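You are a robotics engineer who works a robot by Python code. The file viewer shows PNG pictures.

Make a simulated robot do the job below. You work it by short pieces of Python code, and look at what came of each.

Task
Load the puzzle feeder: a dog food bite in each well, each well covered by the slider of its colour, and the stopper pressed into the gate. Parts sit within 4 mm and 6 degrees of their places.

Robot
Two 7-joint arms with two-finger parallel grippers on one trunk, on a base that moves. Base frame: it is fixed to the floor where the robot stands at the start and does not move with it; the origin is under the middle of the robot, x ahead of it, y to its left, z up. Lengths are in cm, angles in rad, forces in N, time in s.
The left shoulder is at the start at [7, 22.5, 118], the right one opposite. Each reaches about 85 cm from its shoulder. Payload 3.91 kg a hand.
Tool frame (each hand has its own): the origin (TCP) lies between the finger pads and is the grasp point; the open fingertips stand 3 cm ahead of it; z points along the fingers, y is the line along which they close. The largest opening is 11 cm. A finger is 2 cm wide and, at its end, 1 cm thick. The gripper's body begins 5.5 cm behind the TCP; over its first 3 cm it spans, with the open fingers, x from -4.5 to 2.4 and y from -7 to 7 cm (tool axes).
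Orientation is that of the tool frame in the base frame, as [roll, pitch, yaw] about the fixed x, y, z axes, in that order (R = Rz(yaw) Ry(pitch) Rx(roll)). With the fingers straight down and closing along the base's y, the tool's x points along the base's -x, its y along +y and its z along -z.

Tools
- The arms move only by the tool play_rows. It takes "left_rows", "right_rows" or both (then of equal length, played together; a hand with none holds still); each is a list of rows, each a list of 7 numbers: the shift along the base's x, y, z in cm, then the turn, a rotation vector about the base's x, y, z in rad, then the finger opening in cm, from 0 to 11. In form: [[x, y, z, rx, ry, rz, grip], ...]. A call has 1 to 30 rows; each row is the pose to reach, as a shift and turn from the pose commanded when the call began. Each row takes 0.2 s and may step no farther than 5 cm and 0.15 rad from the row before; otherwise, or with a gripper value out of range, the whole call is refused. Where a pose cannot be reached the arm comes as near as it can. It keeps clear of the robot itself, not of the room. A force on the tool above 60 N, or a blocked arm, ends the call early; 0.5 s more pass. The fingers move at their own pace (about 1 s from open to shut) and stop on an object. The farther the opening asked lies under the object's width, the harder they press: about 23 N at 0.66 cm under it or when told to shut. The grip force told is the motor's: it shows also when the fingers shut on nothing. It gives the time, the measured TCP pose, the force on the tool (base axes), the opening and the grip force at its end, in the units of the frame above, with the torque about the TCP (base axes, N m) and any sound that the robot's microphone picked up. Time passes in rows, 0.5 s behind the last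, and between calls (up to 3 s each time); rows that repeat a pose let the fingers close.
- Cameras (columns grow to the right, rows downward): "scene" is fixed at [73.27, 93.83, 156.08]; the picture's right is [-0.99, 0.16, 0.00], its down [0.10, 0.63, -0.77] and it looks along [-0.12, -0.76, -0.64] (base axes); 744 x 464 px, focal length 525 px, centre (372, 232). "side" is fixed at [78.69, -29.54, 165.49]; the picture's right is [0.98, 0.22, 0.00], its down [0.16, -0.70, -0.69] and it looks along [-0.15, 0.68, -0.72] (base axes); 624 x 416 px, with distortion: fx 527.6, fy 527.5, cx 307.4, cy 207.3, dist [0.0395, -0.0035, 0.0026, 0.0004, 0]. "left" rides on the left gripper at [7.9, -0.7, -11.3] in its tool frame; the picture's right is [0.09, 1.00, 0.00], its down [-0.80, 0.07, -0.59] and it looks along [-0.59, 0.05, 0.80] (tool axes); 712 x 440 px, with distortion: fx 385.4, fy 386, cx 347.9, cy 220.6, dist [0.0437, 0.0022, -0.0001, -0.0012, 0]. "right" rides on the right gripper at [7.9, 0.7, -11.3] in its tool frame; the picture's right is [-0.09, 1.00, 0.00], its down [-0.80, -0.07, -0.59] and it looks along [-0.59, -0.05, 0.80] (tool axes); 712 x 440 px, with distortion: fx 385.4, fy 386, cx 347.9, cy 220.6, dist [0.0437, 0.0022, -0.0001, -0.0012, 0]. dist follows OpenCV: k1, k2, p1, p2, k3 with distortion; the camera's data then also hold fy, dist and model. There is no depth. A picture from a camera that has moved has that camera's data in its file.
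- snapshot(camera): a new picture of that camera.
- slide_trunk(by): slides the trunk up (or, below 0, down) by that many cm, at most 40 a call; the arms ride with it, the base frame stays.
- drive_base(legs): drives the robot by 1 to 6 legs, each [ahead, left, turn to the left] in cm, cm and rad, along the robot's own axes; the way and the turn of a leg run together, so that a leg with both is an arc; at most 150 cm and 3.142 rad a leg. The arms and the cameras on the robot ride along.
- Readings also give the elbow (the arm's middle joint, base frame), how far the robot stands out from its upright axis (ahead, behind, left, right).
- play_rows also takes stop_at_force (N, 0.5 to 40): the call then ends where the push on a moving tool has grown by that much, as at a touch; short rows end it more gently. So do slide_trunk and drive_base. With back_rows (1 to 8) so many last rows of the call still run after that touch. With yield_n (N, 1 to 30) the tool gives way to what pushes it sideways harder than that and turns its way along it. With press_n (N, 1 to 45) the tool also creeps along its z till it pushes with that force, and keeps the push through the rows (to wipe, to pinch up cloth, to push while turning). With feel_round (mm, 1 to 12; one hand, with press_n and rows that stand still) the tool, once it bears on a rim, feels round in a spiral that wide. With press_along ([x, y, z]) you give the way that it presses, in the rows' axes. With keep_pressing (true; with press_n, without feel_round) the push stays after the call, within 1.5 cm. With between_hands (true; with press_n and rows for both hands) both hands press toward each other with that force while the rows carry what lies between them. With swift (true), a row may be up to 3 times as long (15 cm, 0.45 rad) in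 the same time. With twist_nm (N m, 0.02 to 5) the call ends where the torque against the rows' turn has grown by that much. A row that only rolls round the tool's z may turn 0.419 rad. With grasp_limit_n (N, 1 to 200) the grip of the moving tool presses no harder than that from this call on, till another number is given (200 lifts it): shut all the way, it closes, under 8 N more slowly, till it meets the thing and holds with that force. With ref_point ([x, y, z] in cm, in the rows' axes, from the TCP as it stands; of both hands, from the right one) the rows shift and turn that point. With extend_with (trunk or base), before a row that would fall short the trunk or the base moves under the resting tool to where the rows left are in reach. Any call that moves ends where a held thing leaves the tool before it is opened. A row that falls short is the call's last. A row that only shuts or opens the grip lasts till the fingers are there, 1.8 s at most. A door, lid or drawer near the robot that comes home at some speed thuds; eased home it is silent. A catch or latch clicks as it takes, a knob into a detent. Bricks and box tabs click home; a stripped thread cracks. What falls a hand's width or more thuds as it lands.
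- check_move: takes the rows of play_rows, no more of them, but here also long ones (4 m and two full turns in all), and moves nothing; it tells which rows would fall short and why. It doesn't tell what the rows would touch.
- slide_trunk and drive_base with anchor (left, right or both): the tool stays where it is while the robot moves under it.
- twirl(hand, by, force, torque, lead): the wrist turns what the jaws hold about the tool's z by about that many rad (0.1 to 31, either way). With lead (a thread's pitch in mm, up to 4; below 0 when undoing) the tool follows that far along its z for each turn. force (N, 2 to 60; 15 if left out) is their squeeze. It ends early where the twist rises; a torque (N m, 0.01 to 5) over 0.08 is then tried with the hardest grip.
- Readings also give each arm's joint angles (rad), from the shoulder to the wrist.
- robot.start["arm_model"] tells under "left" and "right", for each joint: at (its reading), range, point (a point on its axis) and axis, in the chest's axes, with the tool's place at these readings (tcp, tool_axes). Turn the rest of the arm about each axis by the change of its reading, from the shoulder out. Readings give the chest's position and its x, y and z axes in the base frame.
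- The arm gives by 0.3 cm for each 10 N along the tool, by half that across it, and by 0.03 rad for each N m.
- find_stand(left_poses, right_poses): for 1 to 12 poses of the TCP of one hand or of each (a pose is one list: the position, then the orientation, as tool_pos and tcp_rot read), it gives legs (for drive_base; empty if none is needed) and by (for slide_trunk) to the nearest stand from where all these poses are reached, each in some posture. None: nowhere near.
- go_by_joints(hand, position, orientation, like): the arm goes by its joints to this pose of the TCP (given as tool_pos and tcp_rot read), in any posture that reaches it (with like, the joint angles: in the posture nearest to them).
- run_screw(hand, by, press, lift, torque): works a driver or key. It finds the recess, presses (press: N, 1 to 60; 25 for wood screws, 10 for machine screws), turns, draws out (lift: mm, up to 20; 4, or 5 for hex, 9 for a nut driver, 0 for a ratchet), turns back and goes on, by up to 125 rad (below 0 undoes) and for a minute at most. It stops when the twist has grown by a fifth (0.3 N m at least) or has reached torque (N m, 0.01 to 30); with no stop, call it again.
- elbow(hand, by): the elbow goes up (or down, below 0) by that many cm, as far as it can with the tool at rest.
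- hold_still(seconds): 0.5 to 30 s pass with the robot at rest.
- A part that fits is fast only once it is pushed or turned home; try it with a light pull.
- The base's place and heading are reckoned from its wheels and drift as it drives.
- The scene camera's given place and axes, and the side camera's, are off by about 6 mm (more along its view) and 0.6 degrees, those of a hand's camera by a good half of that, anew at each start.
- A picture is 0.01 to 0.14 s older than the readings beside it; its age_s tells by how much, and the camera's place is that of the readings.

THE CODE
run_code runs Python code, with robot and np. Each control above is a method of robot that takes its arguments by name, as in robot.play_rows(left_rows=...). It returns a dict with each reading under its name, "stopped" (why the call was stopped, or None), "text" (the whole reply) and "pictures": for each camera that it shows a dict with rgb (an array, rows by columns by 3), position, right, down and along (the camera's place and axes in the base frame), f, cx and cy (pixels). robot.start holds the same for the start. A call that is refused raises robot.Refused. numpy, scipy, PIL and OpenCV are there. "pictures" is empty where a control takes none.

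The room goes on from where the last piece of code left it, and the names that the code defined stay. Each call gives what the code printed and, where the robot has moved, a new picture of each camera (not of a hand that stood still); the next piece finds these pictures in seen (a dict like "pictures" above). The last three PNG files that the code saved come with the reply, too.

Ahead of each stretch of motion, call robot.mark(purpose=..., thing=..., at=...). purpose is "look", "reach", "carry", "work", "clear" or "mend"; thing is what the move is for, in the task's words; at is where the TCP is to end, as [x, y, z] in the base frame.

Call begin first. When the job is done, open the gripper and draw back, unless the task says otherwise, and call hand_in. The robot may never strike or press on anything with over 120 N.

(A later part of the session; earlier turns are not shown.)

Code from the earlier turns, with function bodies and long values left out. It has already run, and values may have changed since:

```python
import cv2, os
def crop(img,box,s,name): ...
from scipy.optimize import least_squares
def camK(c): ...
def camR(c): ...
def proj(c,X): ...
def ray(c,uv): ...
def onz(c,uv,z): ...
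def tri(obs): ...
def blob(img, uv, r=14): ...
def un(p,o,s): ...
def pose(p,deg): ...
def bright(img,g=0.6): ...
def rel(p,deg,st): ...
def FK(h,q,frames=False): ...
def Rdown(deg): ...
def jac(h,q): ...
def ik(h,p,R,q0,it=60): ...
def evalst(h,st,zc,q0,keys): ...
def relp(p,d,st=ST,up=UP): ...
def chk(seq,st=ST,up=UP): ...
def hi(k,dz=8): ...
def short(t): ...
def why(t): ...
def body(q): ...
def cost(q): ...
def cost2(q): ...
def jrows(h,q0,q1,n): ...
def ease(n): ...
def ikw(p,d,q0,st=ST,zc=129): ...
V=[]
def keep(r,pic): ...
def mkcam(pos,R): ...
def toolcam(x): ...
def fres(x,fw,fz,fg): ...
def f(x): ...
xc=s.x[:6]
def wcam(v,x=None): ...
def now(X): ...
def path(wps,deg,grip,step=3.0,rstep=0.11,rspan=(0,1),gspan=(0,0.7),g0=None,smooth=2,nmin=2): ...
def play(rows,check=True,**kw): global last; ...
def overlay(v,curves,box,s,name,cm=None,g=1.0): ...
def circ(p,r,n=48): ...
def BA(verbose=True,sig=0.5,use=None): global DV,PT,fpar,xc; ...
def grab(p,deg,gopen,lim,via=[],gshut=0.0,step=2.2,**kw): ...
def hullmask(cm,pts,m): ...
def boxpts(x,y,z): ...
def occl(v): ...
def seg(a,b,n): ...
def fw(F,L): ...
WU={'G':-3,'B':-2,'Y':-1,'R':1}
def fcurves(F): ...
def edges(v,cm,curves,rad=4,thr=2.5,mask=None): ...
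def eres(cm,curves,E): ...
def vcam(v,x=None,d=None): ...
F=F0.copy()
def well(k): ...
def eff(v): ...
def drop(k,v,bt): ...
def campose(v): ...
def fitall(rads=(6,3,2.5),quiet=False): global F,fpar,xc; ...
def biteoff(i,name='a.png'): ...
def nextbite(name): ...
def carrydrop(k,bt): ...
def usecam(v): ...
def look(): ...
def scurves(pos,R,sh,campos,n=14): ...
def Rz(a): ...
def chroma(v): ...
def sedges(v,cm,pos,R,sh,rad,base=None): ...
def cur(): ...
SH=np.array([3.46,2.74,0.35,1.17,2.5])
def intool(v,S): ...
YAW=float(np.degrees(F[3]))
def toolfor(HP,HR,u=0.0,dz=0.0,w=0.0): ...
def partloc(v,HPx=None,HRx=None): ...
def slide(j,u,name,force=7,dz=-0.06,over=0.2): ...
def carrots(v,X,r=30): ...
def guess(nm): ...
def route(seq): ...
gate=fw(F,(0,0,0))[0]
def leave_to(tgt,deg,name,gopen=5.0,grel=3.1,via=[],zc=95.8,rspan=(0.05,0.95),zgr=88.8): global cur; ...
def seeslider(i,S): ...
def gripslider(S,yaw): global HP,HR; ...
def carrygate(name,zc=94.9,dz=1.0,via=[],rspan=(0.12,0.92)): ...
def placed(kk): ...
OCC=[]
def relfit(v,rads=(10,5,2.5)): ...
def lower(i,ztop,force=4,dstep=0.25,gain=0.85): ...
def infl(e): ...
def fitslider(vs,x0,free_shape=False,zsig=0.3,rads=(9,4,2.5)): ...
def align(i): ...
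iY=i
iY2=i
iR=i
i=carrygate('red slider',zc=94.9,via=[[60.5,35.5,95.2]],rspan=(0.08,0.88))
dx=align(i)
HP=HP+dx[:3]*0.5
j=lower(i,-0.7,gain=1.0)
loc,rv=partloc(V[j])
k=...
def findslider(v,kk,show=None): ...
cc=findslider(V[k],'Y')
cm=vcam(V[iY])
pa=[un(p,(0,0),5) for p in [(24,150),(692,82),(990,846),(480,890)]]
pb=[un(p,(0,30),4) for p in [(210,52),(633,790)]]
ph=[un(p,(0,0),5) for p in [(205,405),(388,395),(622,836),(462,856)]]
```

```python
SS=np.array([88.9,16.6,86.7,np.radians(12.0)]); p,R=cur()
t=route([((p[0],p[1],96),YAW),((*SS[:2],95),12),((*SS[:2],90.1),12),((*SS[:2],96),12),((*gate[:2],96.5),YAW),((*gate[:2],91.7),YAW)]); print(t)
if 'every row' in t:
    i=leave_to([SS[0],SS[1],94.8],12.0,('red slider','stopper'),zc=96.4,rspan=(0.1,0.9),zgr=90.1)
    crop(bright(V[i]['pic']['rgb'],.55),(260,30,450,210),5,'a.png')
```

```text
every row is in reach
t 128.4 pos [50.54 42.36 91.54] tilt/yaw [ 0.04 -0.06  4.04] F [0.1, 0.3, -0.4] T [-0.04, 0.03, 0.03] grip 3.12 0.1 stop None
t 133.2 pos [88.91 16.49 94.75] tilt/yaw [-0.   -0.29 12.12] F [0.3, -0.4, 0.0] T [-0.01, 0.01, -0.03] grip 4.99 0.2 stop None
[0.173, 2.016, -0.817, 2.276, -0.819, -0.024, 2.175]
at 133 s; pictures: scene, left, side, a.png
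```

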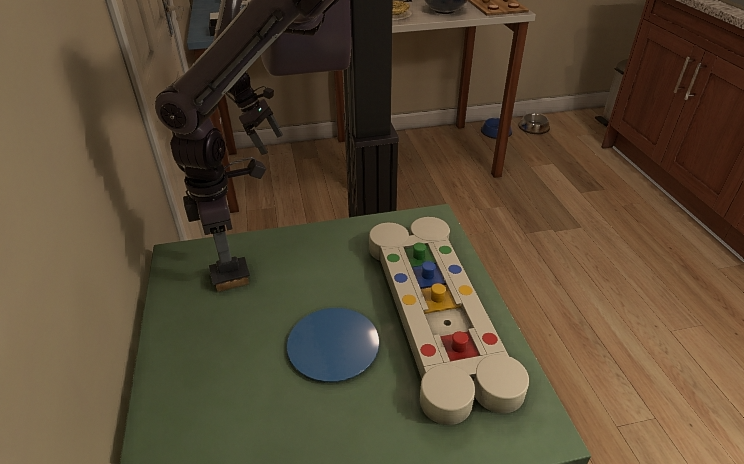

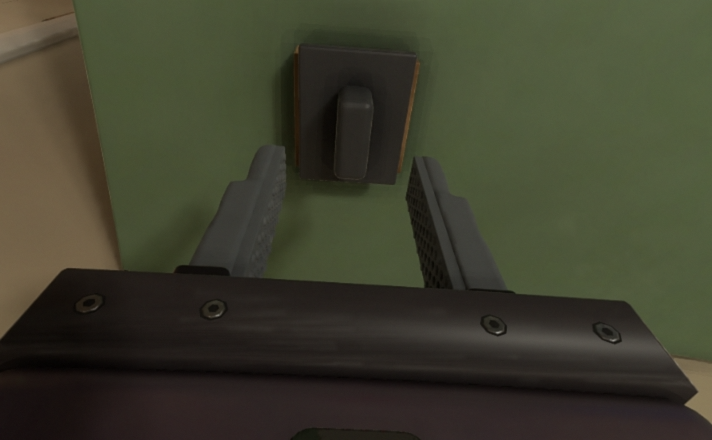

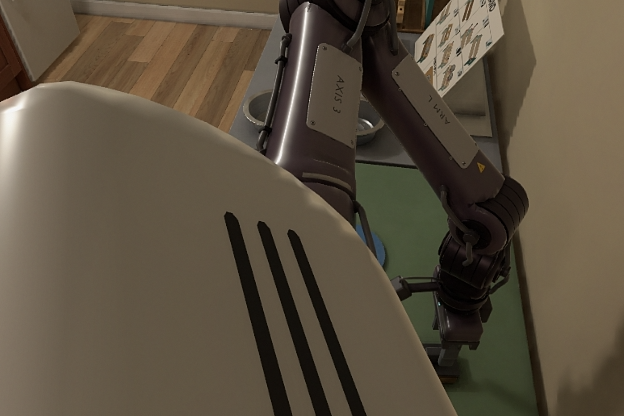

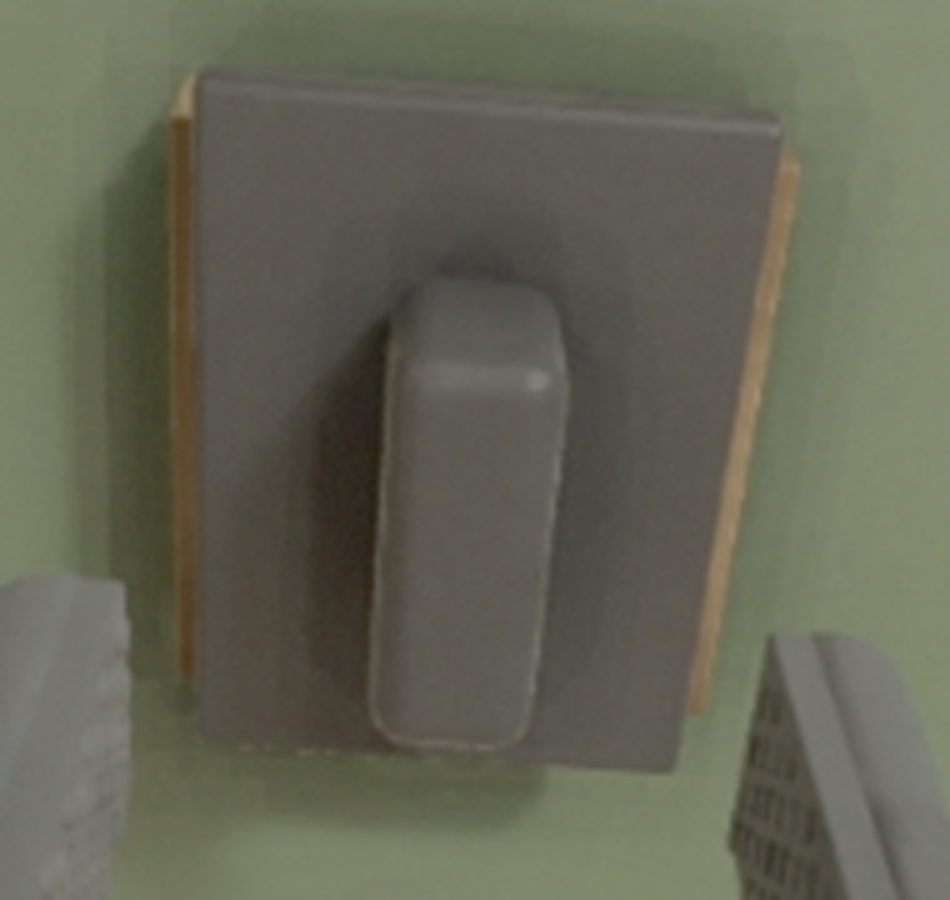

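```python
iS=i
def pcurves(pos,R,sh,campos):
    C=scurves(pos,R,np.r_[sh[:3],1,2],campos); return {a:c for a,c in C.items() if a[0]!='k'}
def pedges(v,cm,pos,R,sh,rad,base=None,ch=True):
    m=(occl(v) if base is None else base).copy(); k_=np.zeros_like(m)
    hullmask(cm,pos+boxpts([-2.1,2.1],[-.9,.9],[0,2.3])@R.T,k_); m|=cv2.dilate(k_,np.ones((5,5),np.uint8))
    return edges(chroma(v) if ch else v,cm,pcurves(pos,R,sh,cm['position']),rad,thr=1.2,mask=m)
def fitplate(vs,x0,sig):
    x=np.array(x0,float); xp=x.copy()
    for rad in (5,3,2.5):
        Es=[pedges(v,vcam(v),x[:3],Rz(x[3]),x[4:],rad) for v in vs]
        s=least_squares(lambda x:np.concatenate([eres(vcam(v),pcurves(x[:3],Rz(x[3]),x[4:],vcam(v)['position']),E)/0.7 for v,E in zip(vs,Es)]+[(x-xp)/sig]),x,loss='soft_l1',x_scale='jac'); x=s.x
    print('plate',x[:3],np.degrees(x[3]).round(2),x[4:],'rms',np.sqrt(np.mean(s.fun**2)).round(2),len(s.fun)); return x
X=fitplate([V[iS],V[iY],V[iY2],V[iR]],np.r_[SS,3.45,2.65,0.45],np.array([1,1,.3,.1,.2,.2,.03]))
X1=fitplate([V[iS]],X,np.array([1,1,.002,.1,.2,.2,.003]))
overlay(V[iS],pcurves(X[:3],Rz(X[3]),X[4:],vcam(V[iS])['position']).values(),(260,30,450,210),5,'a.png',vcam(V[iS]),0.55)
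overlay(V[iY],pcurves(X[:3],Rz(X[3]),X[4:],vcam(V[iY])['position']).values(),(0,0,230,200),4,'b.png',vcam(V[iY]),0.55)
```

```text
plate [88.764 16.741 86.922] 12.19 [3.48  2.694 0.445] rms 1.04 141
plate [88.724 16.728 86.922] 12.46 [3.454 2.686 0.445] rms 0.66 57
at 133 s; pictures: a.png, b.png
```

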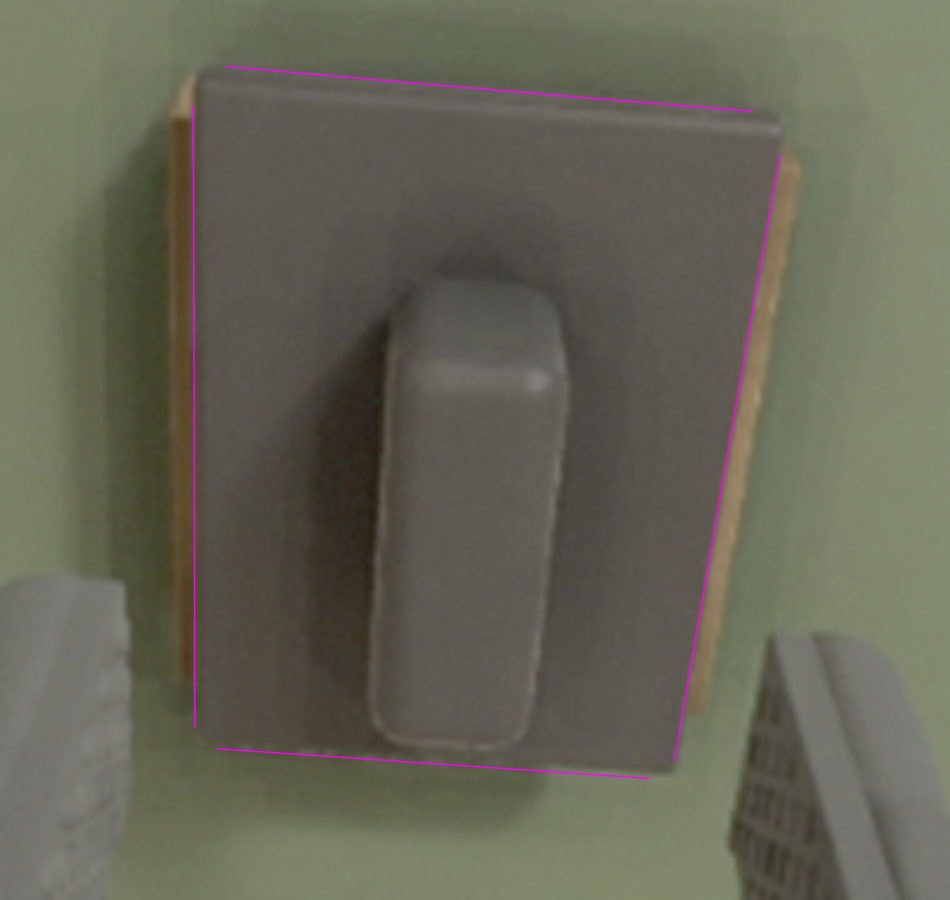

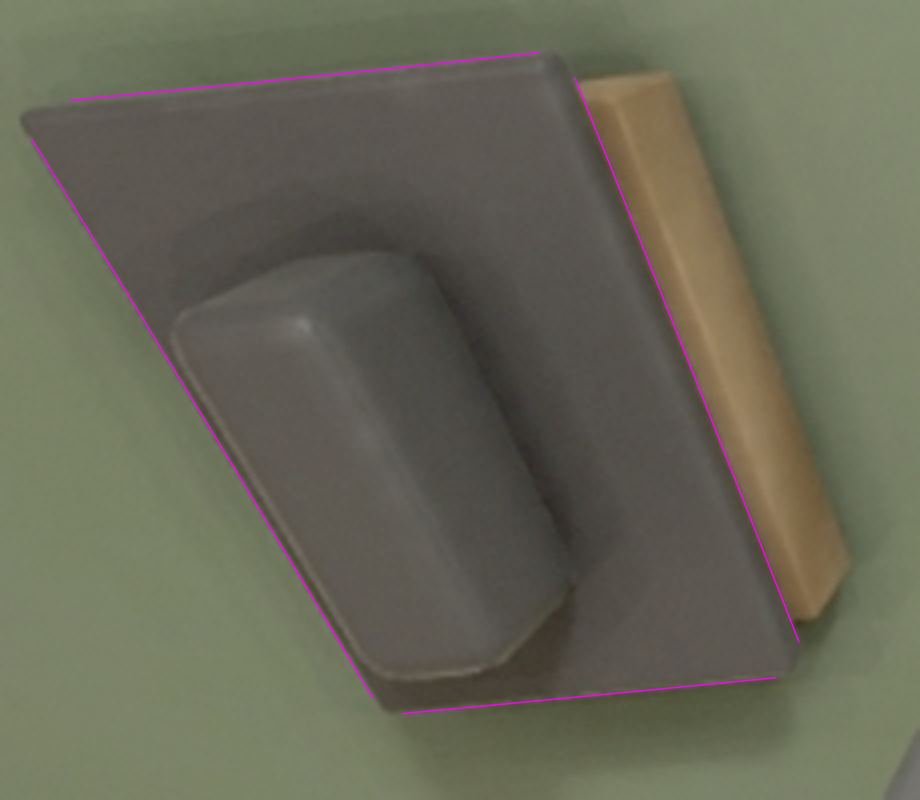

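```python
grab([X1[0],X1[1],90.25],np.degrees(X1[3]),3.2,200,step=1.6); i=look()
X2=fitplate([V[i]],np.r_[X1[:4],3.45,2.68,0.445],np.array([1,1,.002,.1,.03,.03,.003]))
HP,HR=intool(V[i],X2); print('stopper in tool',HP,HR)
overlay(V[i],pcurves(X2[:3],Rz(X2[3]),X2[4:],vcam(V[i])['position']).values(),(240,50,470,280),4,'a.png',vcam(V[i]),0.55)
```

```text
t 135.0 pos [88.71 16.78 90.28] tilt/yaw [-0.05  0.17 12.58] F [-0.1, -0.5, 0.1] T [0.01, 0.06, -0.01] grip 1.51 23.1 stop None
plate [88.721 16.687 86.922] 12.56 [3.45  2.673 0.445] rms 0.59 35
stopper in tool [ 0.145 -0.035  3.193] [[-1.     0.001  0.   ]
 [ 0.001  1.    -0.003]
 [-0.    -0.003 -1.   ]]
at 135 s; pictures: scene, left, side, a.png
```

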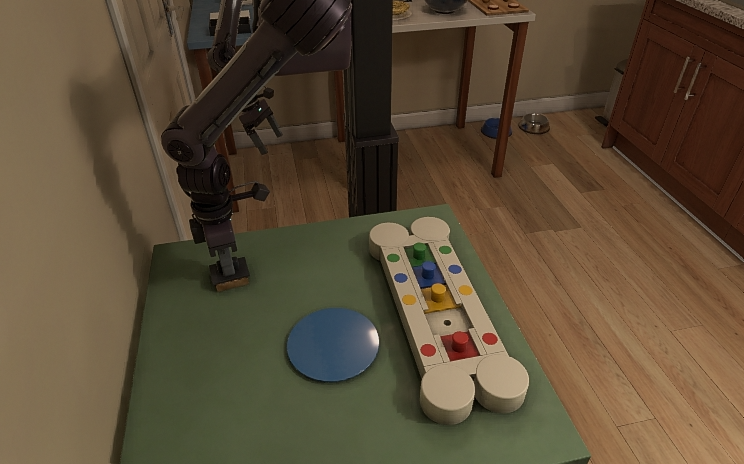

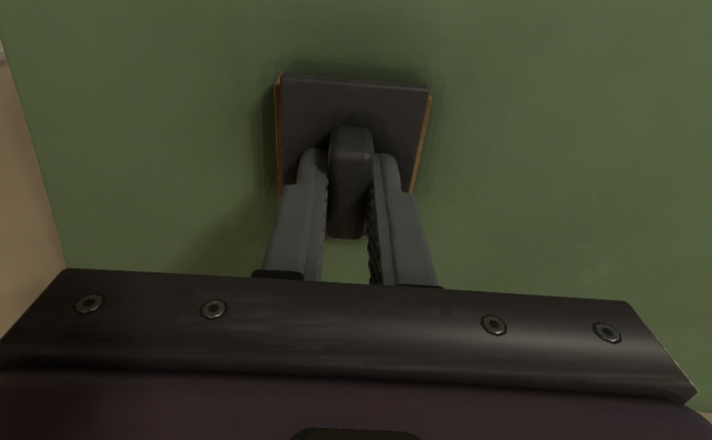

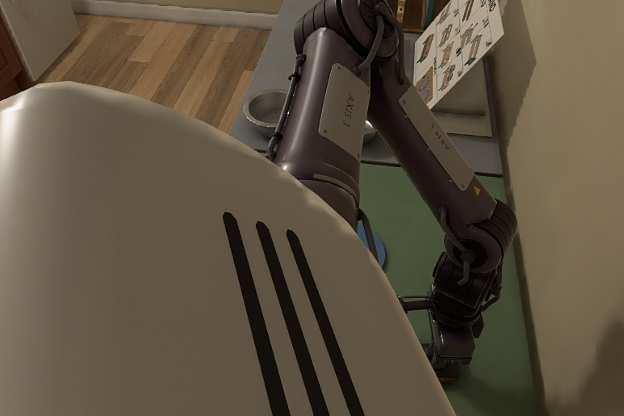

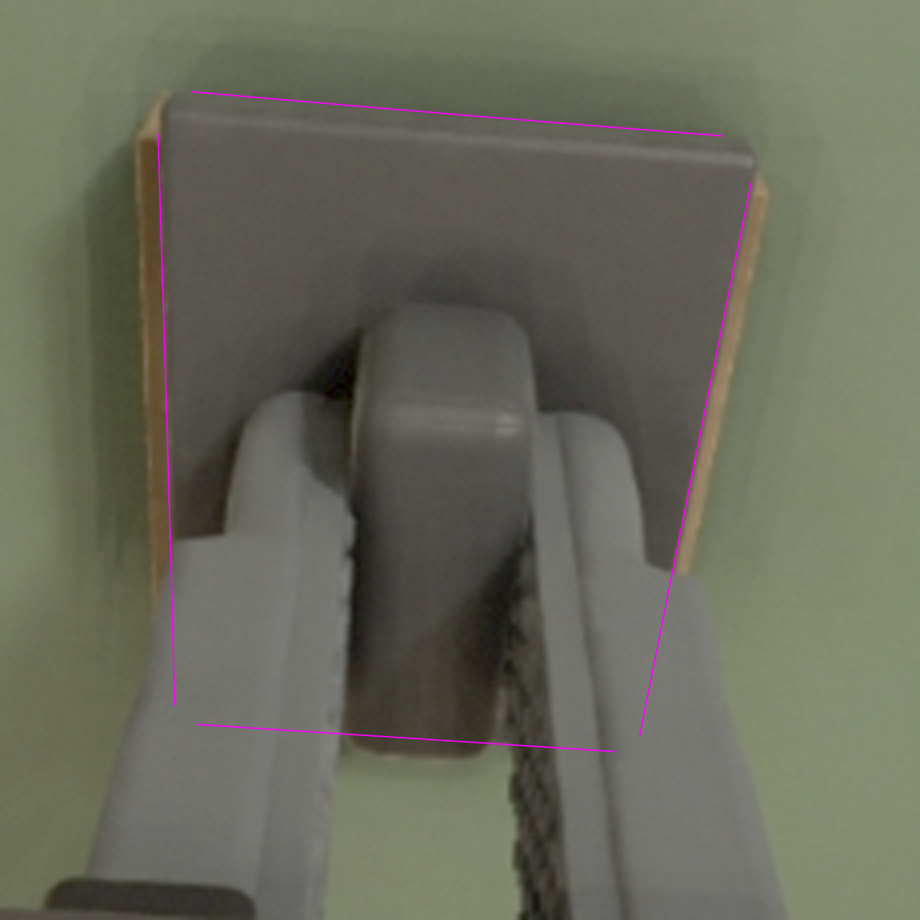

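```python
PS=np.array([3.45,2.675,0.445])
i=carrygate('stopper',zc=95.8,dz=1.55,via=[[60,35.8,95.8]],rspan=(0.15,0.85))
def alignS(i,name='a.png'):
    v=V[i]; relfit(v); pe,Re=eff(v)
    held=v.pop('held'); base=occl(dict(v,occ=[])); v['held']=held
    t=toolcam(xc); x=np.zeros(3); dp=lambda x:np.r_[x[:2],0]
    for rad in (5,3,2.5):
        E=pedges(v,t,HP+dp(x),HR@Rz(x[2]),PS,rad,base,ch=False)
        s=least_squares(lambda x:np.r_[eres(t,pcurves(HP+dp(x),HR@Rz(x[2]),PS,t['position']),E)/0.7,x/[.3,.3,.03]],x,loss='soft_l1'); x=s.x
    print('in-hand change',x[:2],np.degrees(x[2]).round(2),len(s.fun),{a:len(e[0]) for a,e in E.items()})
    print('stopper',partloc(v)[0],np.degrees(partloc(v)[1]).round(2))
    cc=findslider(v,'Y')+findslider(v,'R')
    Sp=pe+Re@HP; SR=Re@HR
    overlay(v,cc+[c for a,c in fcurves(F).items() if a[:4] in('gate','lipY','lipR')]+list(pcurves(Sp,SR,PS,vcam(v)['position']).values()),(150,30,560,280),3,name,vcam(v),0.7)
    return x
dx=alignS(i)
crop(bright(seen['scene']['rgb'],.7),(400,270,500,380),8,'b.png') if False else None
```

```text
t 139.4 pos [51.05 36.45 93.57] tilt/yaw [0.03 0.06 4.33] F [0.9, -0.2, -0.9] T [0.04, -0.01, 0.05] grip 1.51 23.0 stop None
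[0.461, 2.192, -2.232, 1.618, 0.108, 0.497, 1.251]
relfit d [-0.067  0.121 -0.07 ] [-0.1   0.    0.04] rms 0.37 160 camdiff [0. 0. 0.] [0. 0. 0.]
in-hand change [0.006 0.024] -0.04 31 {'L-': 14, 'S+': 7, 'S-': 7}
stopper [-0.    -0.052  1.52 ] [ 0.17  0.11 -0.01]
Y off its well (across, along) [0.06 0.16] 21
R off its well (across, along) [0.07 0.06] 21
at 139 s; pictures: scene, left, side, a.png
```

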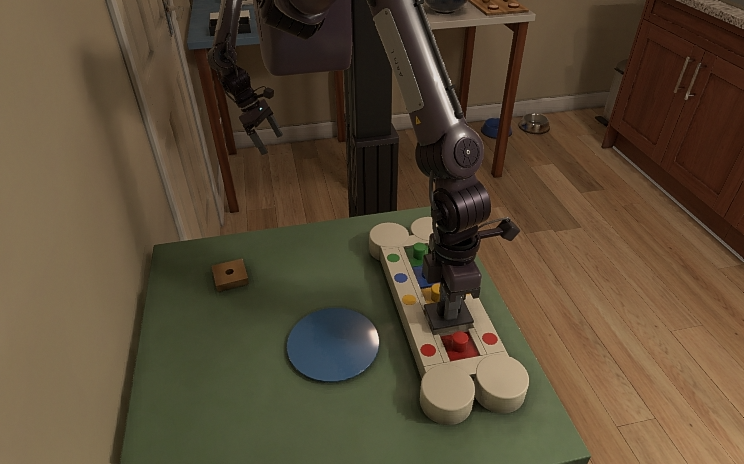

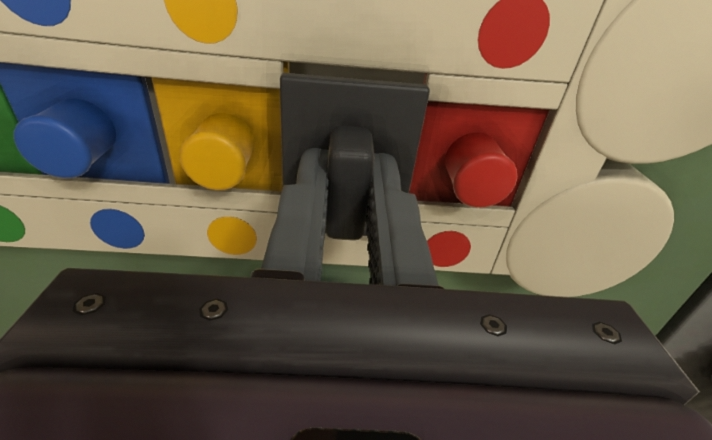

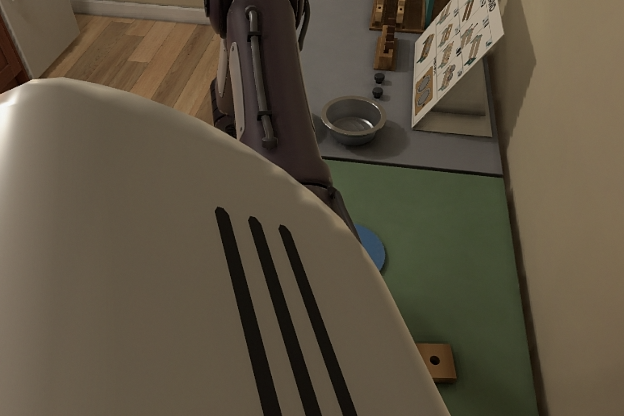

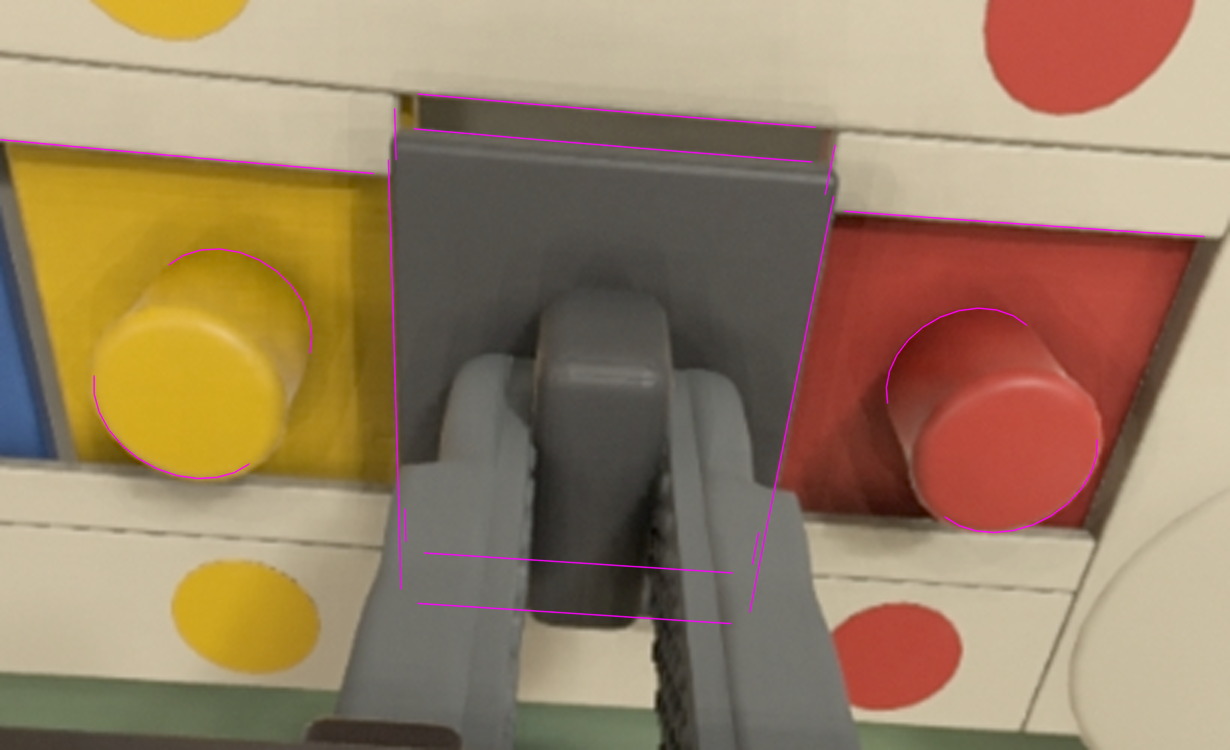

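```python
HP=HP+np.r_[dx[:2],0]
loc,rv=partloc(V[i]); D=-1.85-loc[1]
robot.mark(purpose='mend',thing='yellow slider',at=[round(float(a),1) for a in V[i]['p']+Rz(F[3])@[0,D,0]])
play([[*(Rz(F[3])@[0,s,0]),0,0,0,0] for s in (-0.5,-1.1,-1.45,D+0.15,D)],stop_at_force=6)
j=look(); V[j]['held']=V[i]['held']; OCC.append(fw(F,np.r_[circ((0,-5.7,-.5),1.35),circ((0,-5.7,2.1),1.35)])); dx=alignS(j); findslider(V[j],'B');
```

```text
t 140.7 pos [51.24 34.77 93.67] tilt/yaw [0.03 0.06 4.33] F [0.6, -0.3, -0.7] T [-0.01, 0.01, -0.01] grip 1.51 23.2 stop None
relfit d [-0.059  0.02  -0.084] [ 0.   -0.04  0.07] rms 0.31 187 camdiff [0. 0. 0.] [0. 0. 0.]
in-hand change [-0.002  0.002] 0.06 31 {'L-': 14, 'S+': 7, 'S-': 7}
stopper [-0.027 -1.853  1.57 ] [0.17 0.09 0.  ]
Y off its well (across, along) [ 0.06 -0.29] 17
R off its well (across, along) [0.05 0.07] 25
B off its well (across, along) [-0.01 -0.15] 22
at 141 s; pictures: scene, left, side, a.png
```

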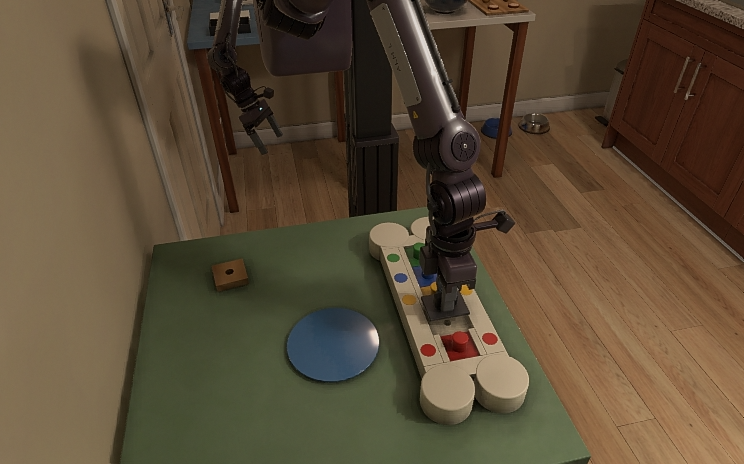

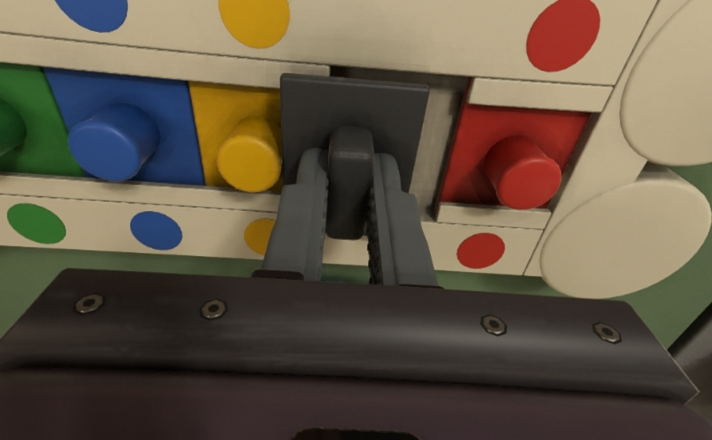

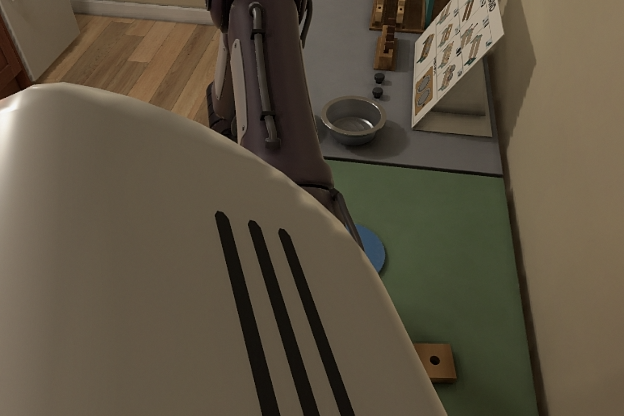

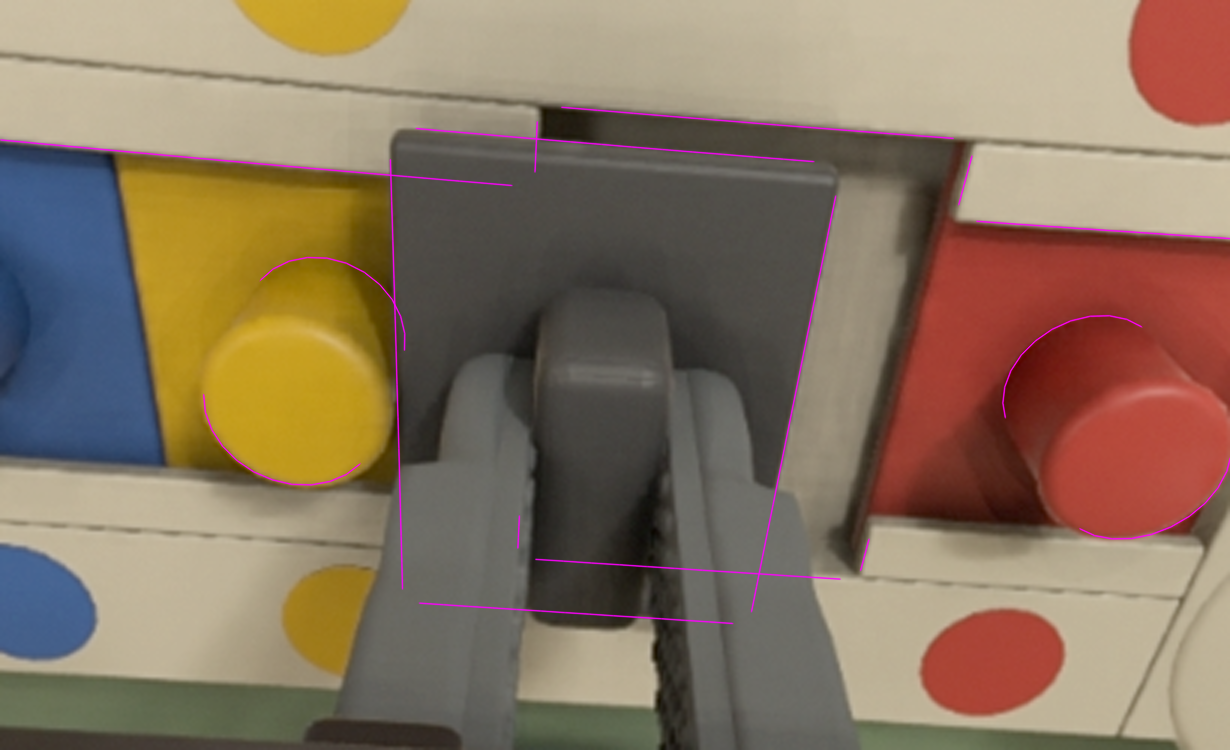

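```python
loc,rv=partloc(V[j])
robot.mark(purpose='carry',thing='stopper',at=[round(float(a),1) for a in toolfor(HP,HR,0,-0.55)[0]])
play([[*(Rz(F[3])@(np.array([-loc[0],-loc[1],-0.25])*s)),0,0,0,0] for s in (0.25,0.65,0.9,1.0)])
i=look(); V[i]['held']=V[j]['held']; dx=alignS(i)
```

```text
t 142.4 pos [51.08 36.69 93.26] tilt/yaw [0.03 0.06 4.33] F [0.3, -0.4, 0.1] T [-0.02, -0.02, -0.01] grip 1.51 22.9 stop None
relfit d [ 0.023 -0.07  -0.004] [-0.11 -0.07  0.02] rms 0.39 155 camdiff [0. 0. 0.] [0. 0. 0.]
in-hand change [-0.002  0.001] -0.08 30 {'L-': 14, 'S+': 7, 'S-': 6}
stopper [ 0.057 -0.014  1.266] [0.17 0.12 0.03]
Y off its well (across, along) [ 0.06 -0.25] 20
R off its well (across, along) [0.06 0.07] 24
at 142 s; pictures: scene, left, side, a.png
```

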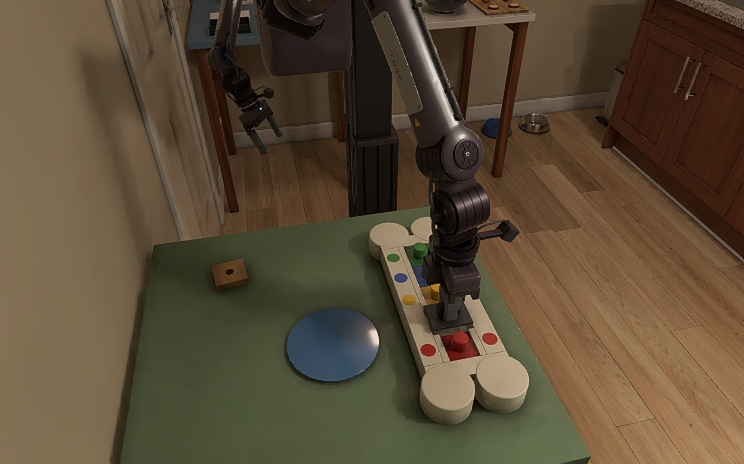

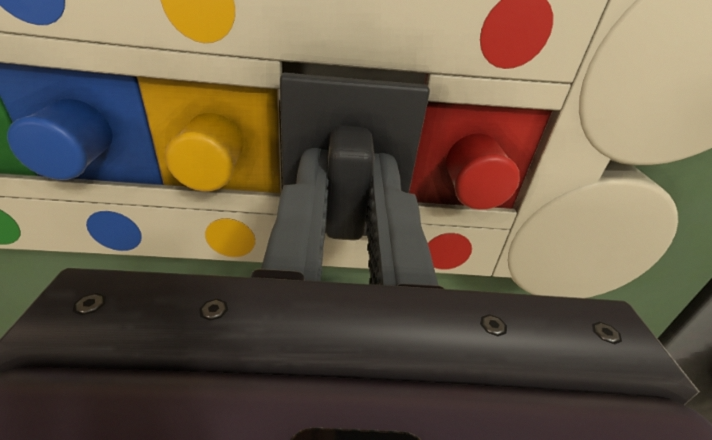

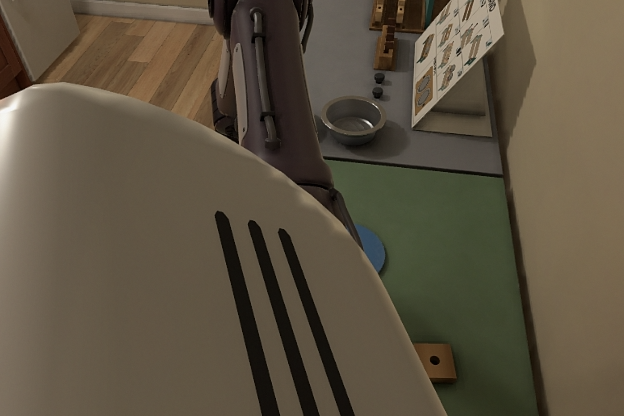

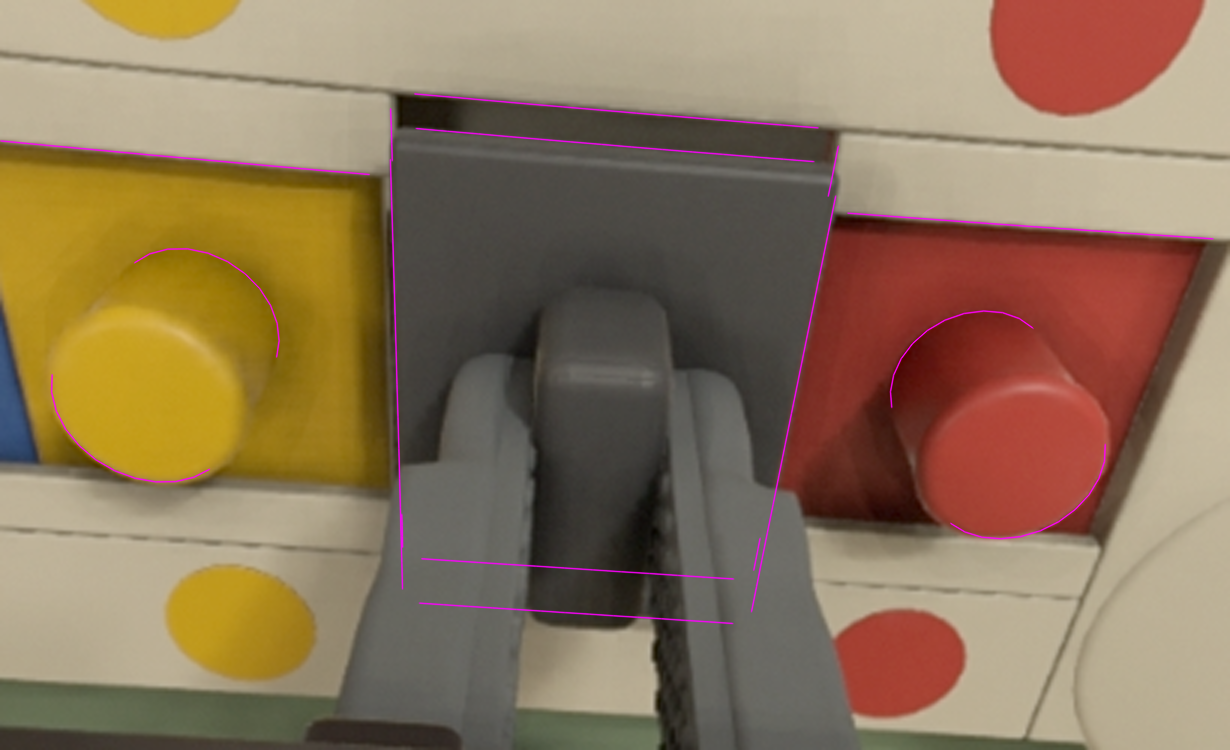

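```python
j=lower(i,-0.65,force=5,dstep=0.2,gain=0.8)
overlay(V[j],[c for a,c in fcurves(F).items() if a[:4] in('gate','lipY','lipR')],(200,30,510,280),4,'a.png',vcam(V[j]),0.7)
```

```text
from [ 0.057 -0.014  1.266] [0.17 0.12 0.03]
t 144.9 pos [50.93 36.6  91.59] tilt/yaw [0.03 0.06 4.33] F [0.7, 1.3, 2.5] T [-0.11, -0.11, 0.02] grip 1.51 22.8 stop None
['heard: snap']
relfit d [-0.058 -0.016  0.068] [-0.11 -0.07  0.03] rms 0.27 111 camdiff [0. 0. 0.] [0. 0. 0.]
now [-0.052 -0.009 -0.471] [0.14 0.03 0.04]
at 145 s; pictures: scene, left, side, a.png
```

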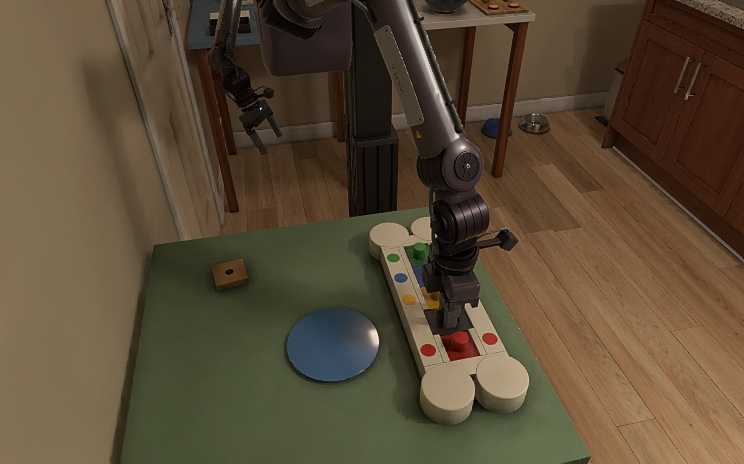

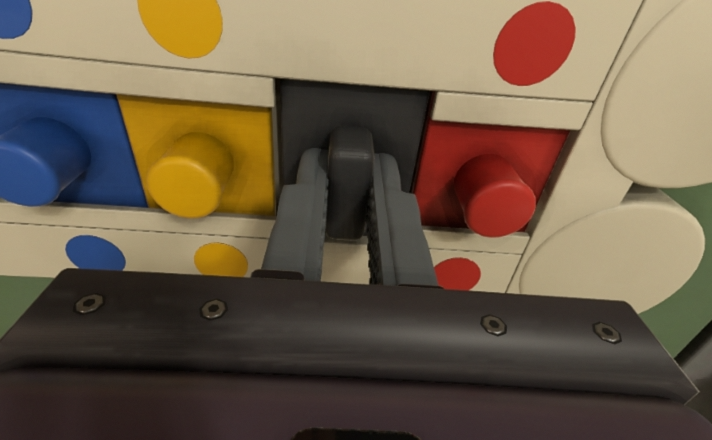

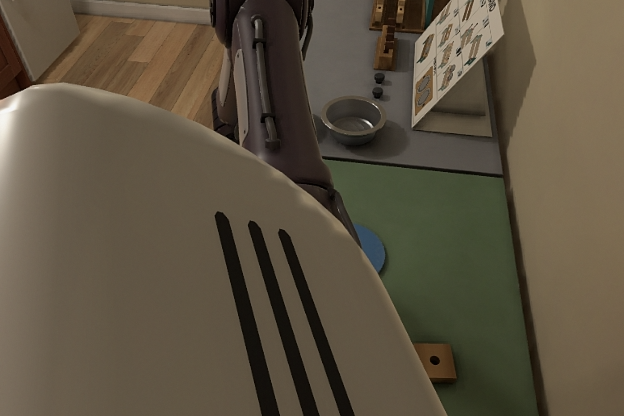

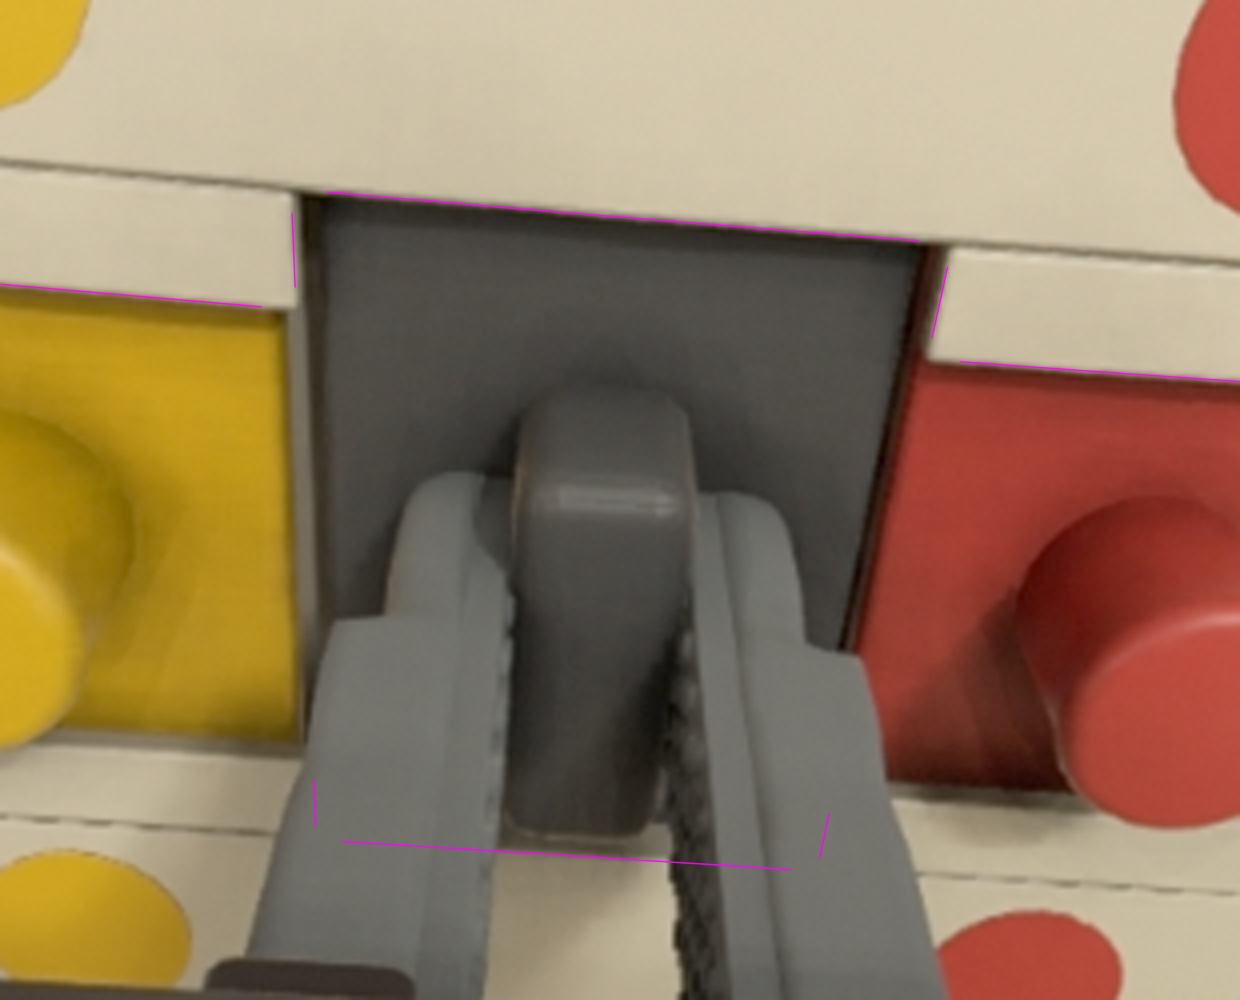

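```python
p,R=cur()
robot.mark(purpose='work',thing='stopper',at=[round(p[0],1),round(p[1],1),round(p[2]-0.1,1)])
play([[0,0,-z,0,0,0,0] for z in (0.15,0.3,0.42,0.45,0.45)])
j2=look(); V[j2]['held']=V[j]['held']; relfit(V[j2]); print(partloc(V[j2])[0])
play([[0,0,z,0,0,0,0] for z in (0.25,0.5,0.64,0.64,0.64)])
j3=look(); V[j3]['held']=V[j]['held']; relfit(V[j3]); print(partloc(V[j3])[0])
```

```text
t 146.0 pos [51.125 36.616 91.485] tilt/yaw [0.09 0.12 4.15] F [0.6, 0.0, 13.2] T [-0.11, -0.08, -0.04] grip 1.51 23.1 stop None
relfit d [-0.052 -0.011  0.068] [-0.1  -0.04  0.03] rms 0.25 111 camdiff [0. 0. 0.] [0. 0. 0.]
[-0.043 -0.005 -0.472]
t 147.1 pos [51.131 36.611 91.484] tilt/yaw [0.16 0.14 4.15] F [0.9, 1.6, -1.2] T [0.0, 0.0, 0.0] grip 1.51 23.0 stop None
relfit d [-0.049 -0.017  0.066] [-0.1  -0.05  0.03] rms 0.25 111 camdiff [0. 0. 0.] [0. 0. 0.]
[-0.043 -0.006 -0.471]
at 147 s; pictures: scene, side
```

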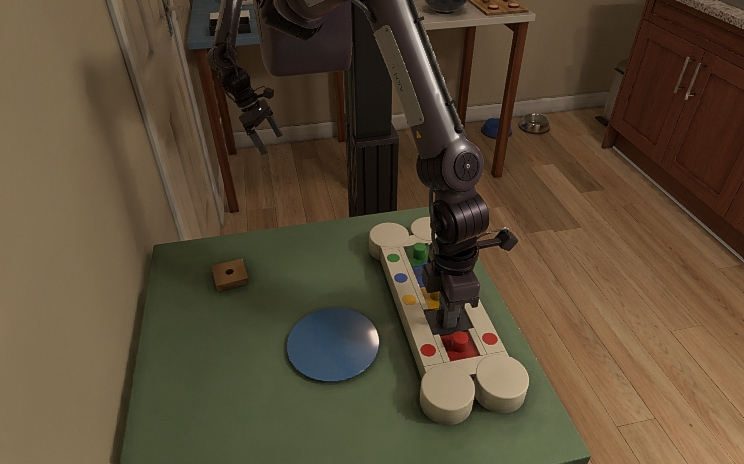

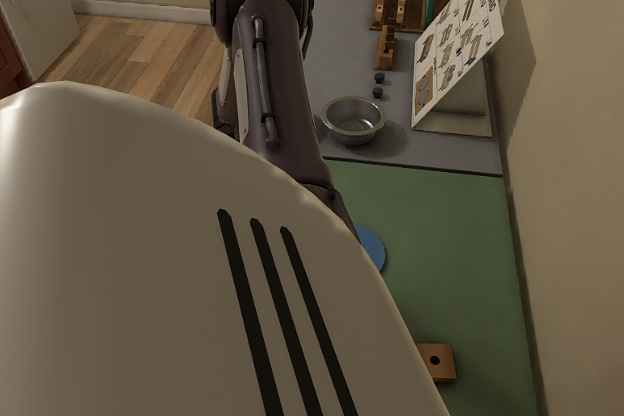

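```python
play([[0,0,z,0,0,0,0] for z in (0.1,0.15,0.15,0.15)])
j4=look(); V[j4]['held']=V[j]['held']; relfit(V[j4]); print(partloc(V[j4])[0],V[j4]['p']-V[j3]['p'])
```

```text
t 148.0 pos [51.125 36.617 91.487] tilt/yaw [0.14 0.11 4.15] F [-1.5, 2.8, -5.2] T [0.03, -0.01, -0.02] grip 1.51 22.9 stop None
relfit d [-0.052 -0.01   0.068] [-0.1  -0.03  0.03] rms 0.25 111 camdiff [0. 0. 0.] [0. 0. 0.]
[-0.043 -0.007 -0.472] [ 0.006 -0.009 -0.003]
at 148 s; pictures: scene, side
```

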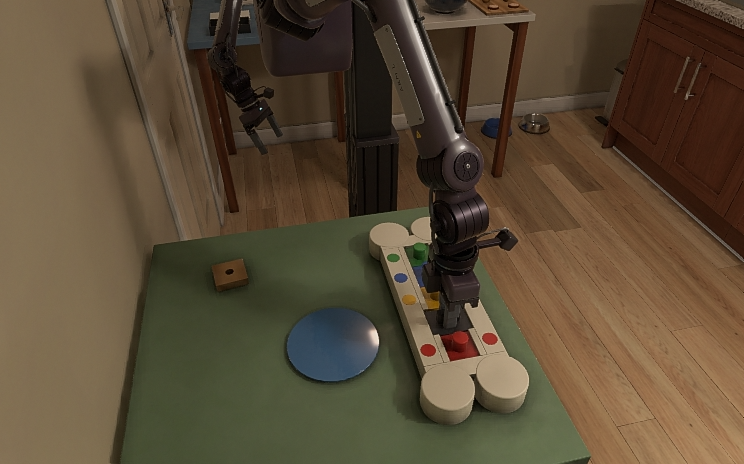

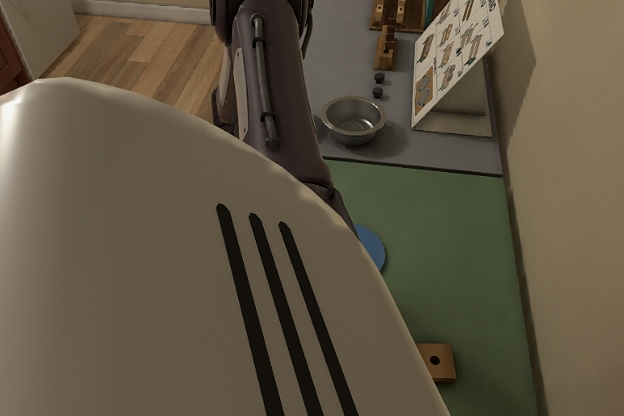

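```python
p,R=cur()
robot.mark(purpose='clear',thing='stopper',at=[51.0,31.0,102.5])
play([[0,0,-0.2,0,0,0,0],[0,0,-0.2,0,0,0,2.6]])
rows=[[0,0,0.6,0,0,0,2.6],[0,0,1.8,0,0,0,2.6],[0,0,3.4,0,0,0,2.8],[0,-0.4,5.2,0,0,0,4.5],[0,-1.4,7.0,0,0,0,6.5],[0,-2.8,8.6,0,0,0,8.5],[0,-4.1,9.8,0,0,0,10],[0,-5.1,10.6,0,0,0,11],[0,-5.5,10.9,0,0,0,11],[0,-5.5,10.9,0,0,0,11]]
play(rows); i=look(); relfit(V[i])
cc=[]
for kk in 'GBYR': cc+=findslider(V[i],kk)
cc+=[fw(F,np.array([[-2.5,s*2.66,-.47],[2.5,s*2.66,-.47]])) for s in (-1,1)]
overlay(V[i],cc,(90,0,610,190),2.7,'a.png',vcam(V[i]),0.8)
crop(bright(robot.snapshot(camera='scene')['pictures']['scene']['rgb'],.8),(350,200,560,440),4,'b.png')
```

```text
t 149.1 pos [50.98 36.43 91.66] tilt/yaw [0.03 0.17 4.33] F [0.6, 0.1, 1.1] T [0.02, 0.04, -0.01] grip 2.59 0.1 stop None
t 151.3 pos [ 50.97  31.12 102.45] tilt/yaw [-0.09  0.05  3.87] F [-0.3, -0.2, 0.0] T [0.01, 0.02, 0.02] grip 10.94 0.0 stop None
relfit d [-0.015 -0.073 -0.074] [ 0.05 -0.06 -0.03] rms 0.35 197 camdiff [0. 0. 0.] [0. 0. 0.]
G off its well (across, along) [ 0.07 -0.05] 22
B off its well (across, along) [ 0.04 -0.14] 18
Y off its well (across, along) [ 0.1  -0.29] 19
R off its well (across, along) [0.06 0.09] 22
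at 151 s; pictures: scene, left, side, a.png, b.png
```

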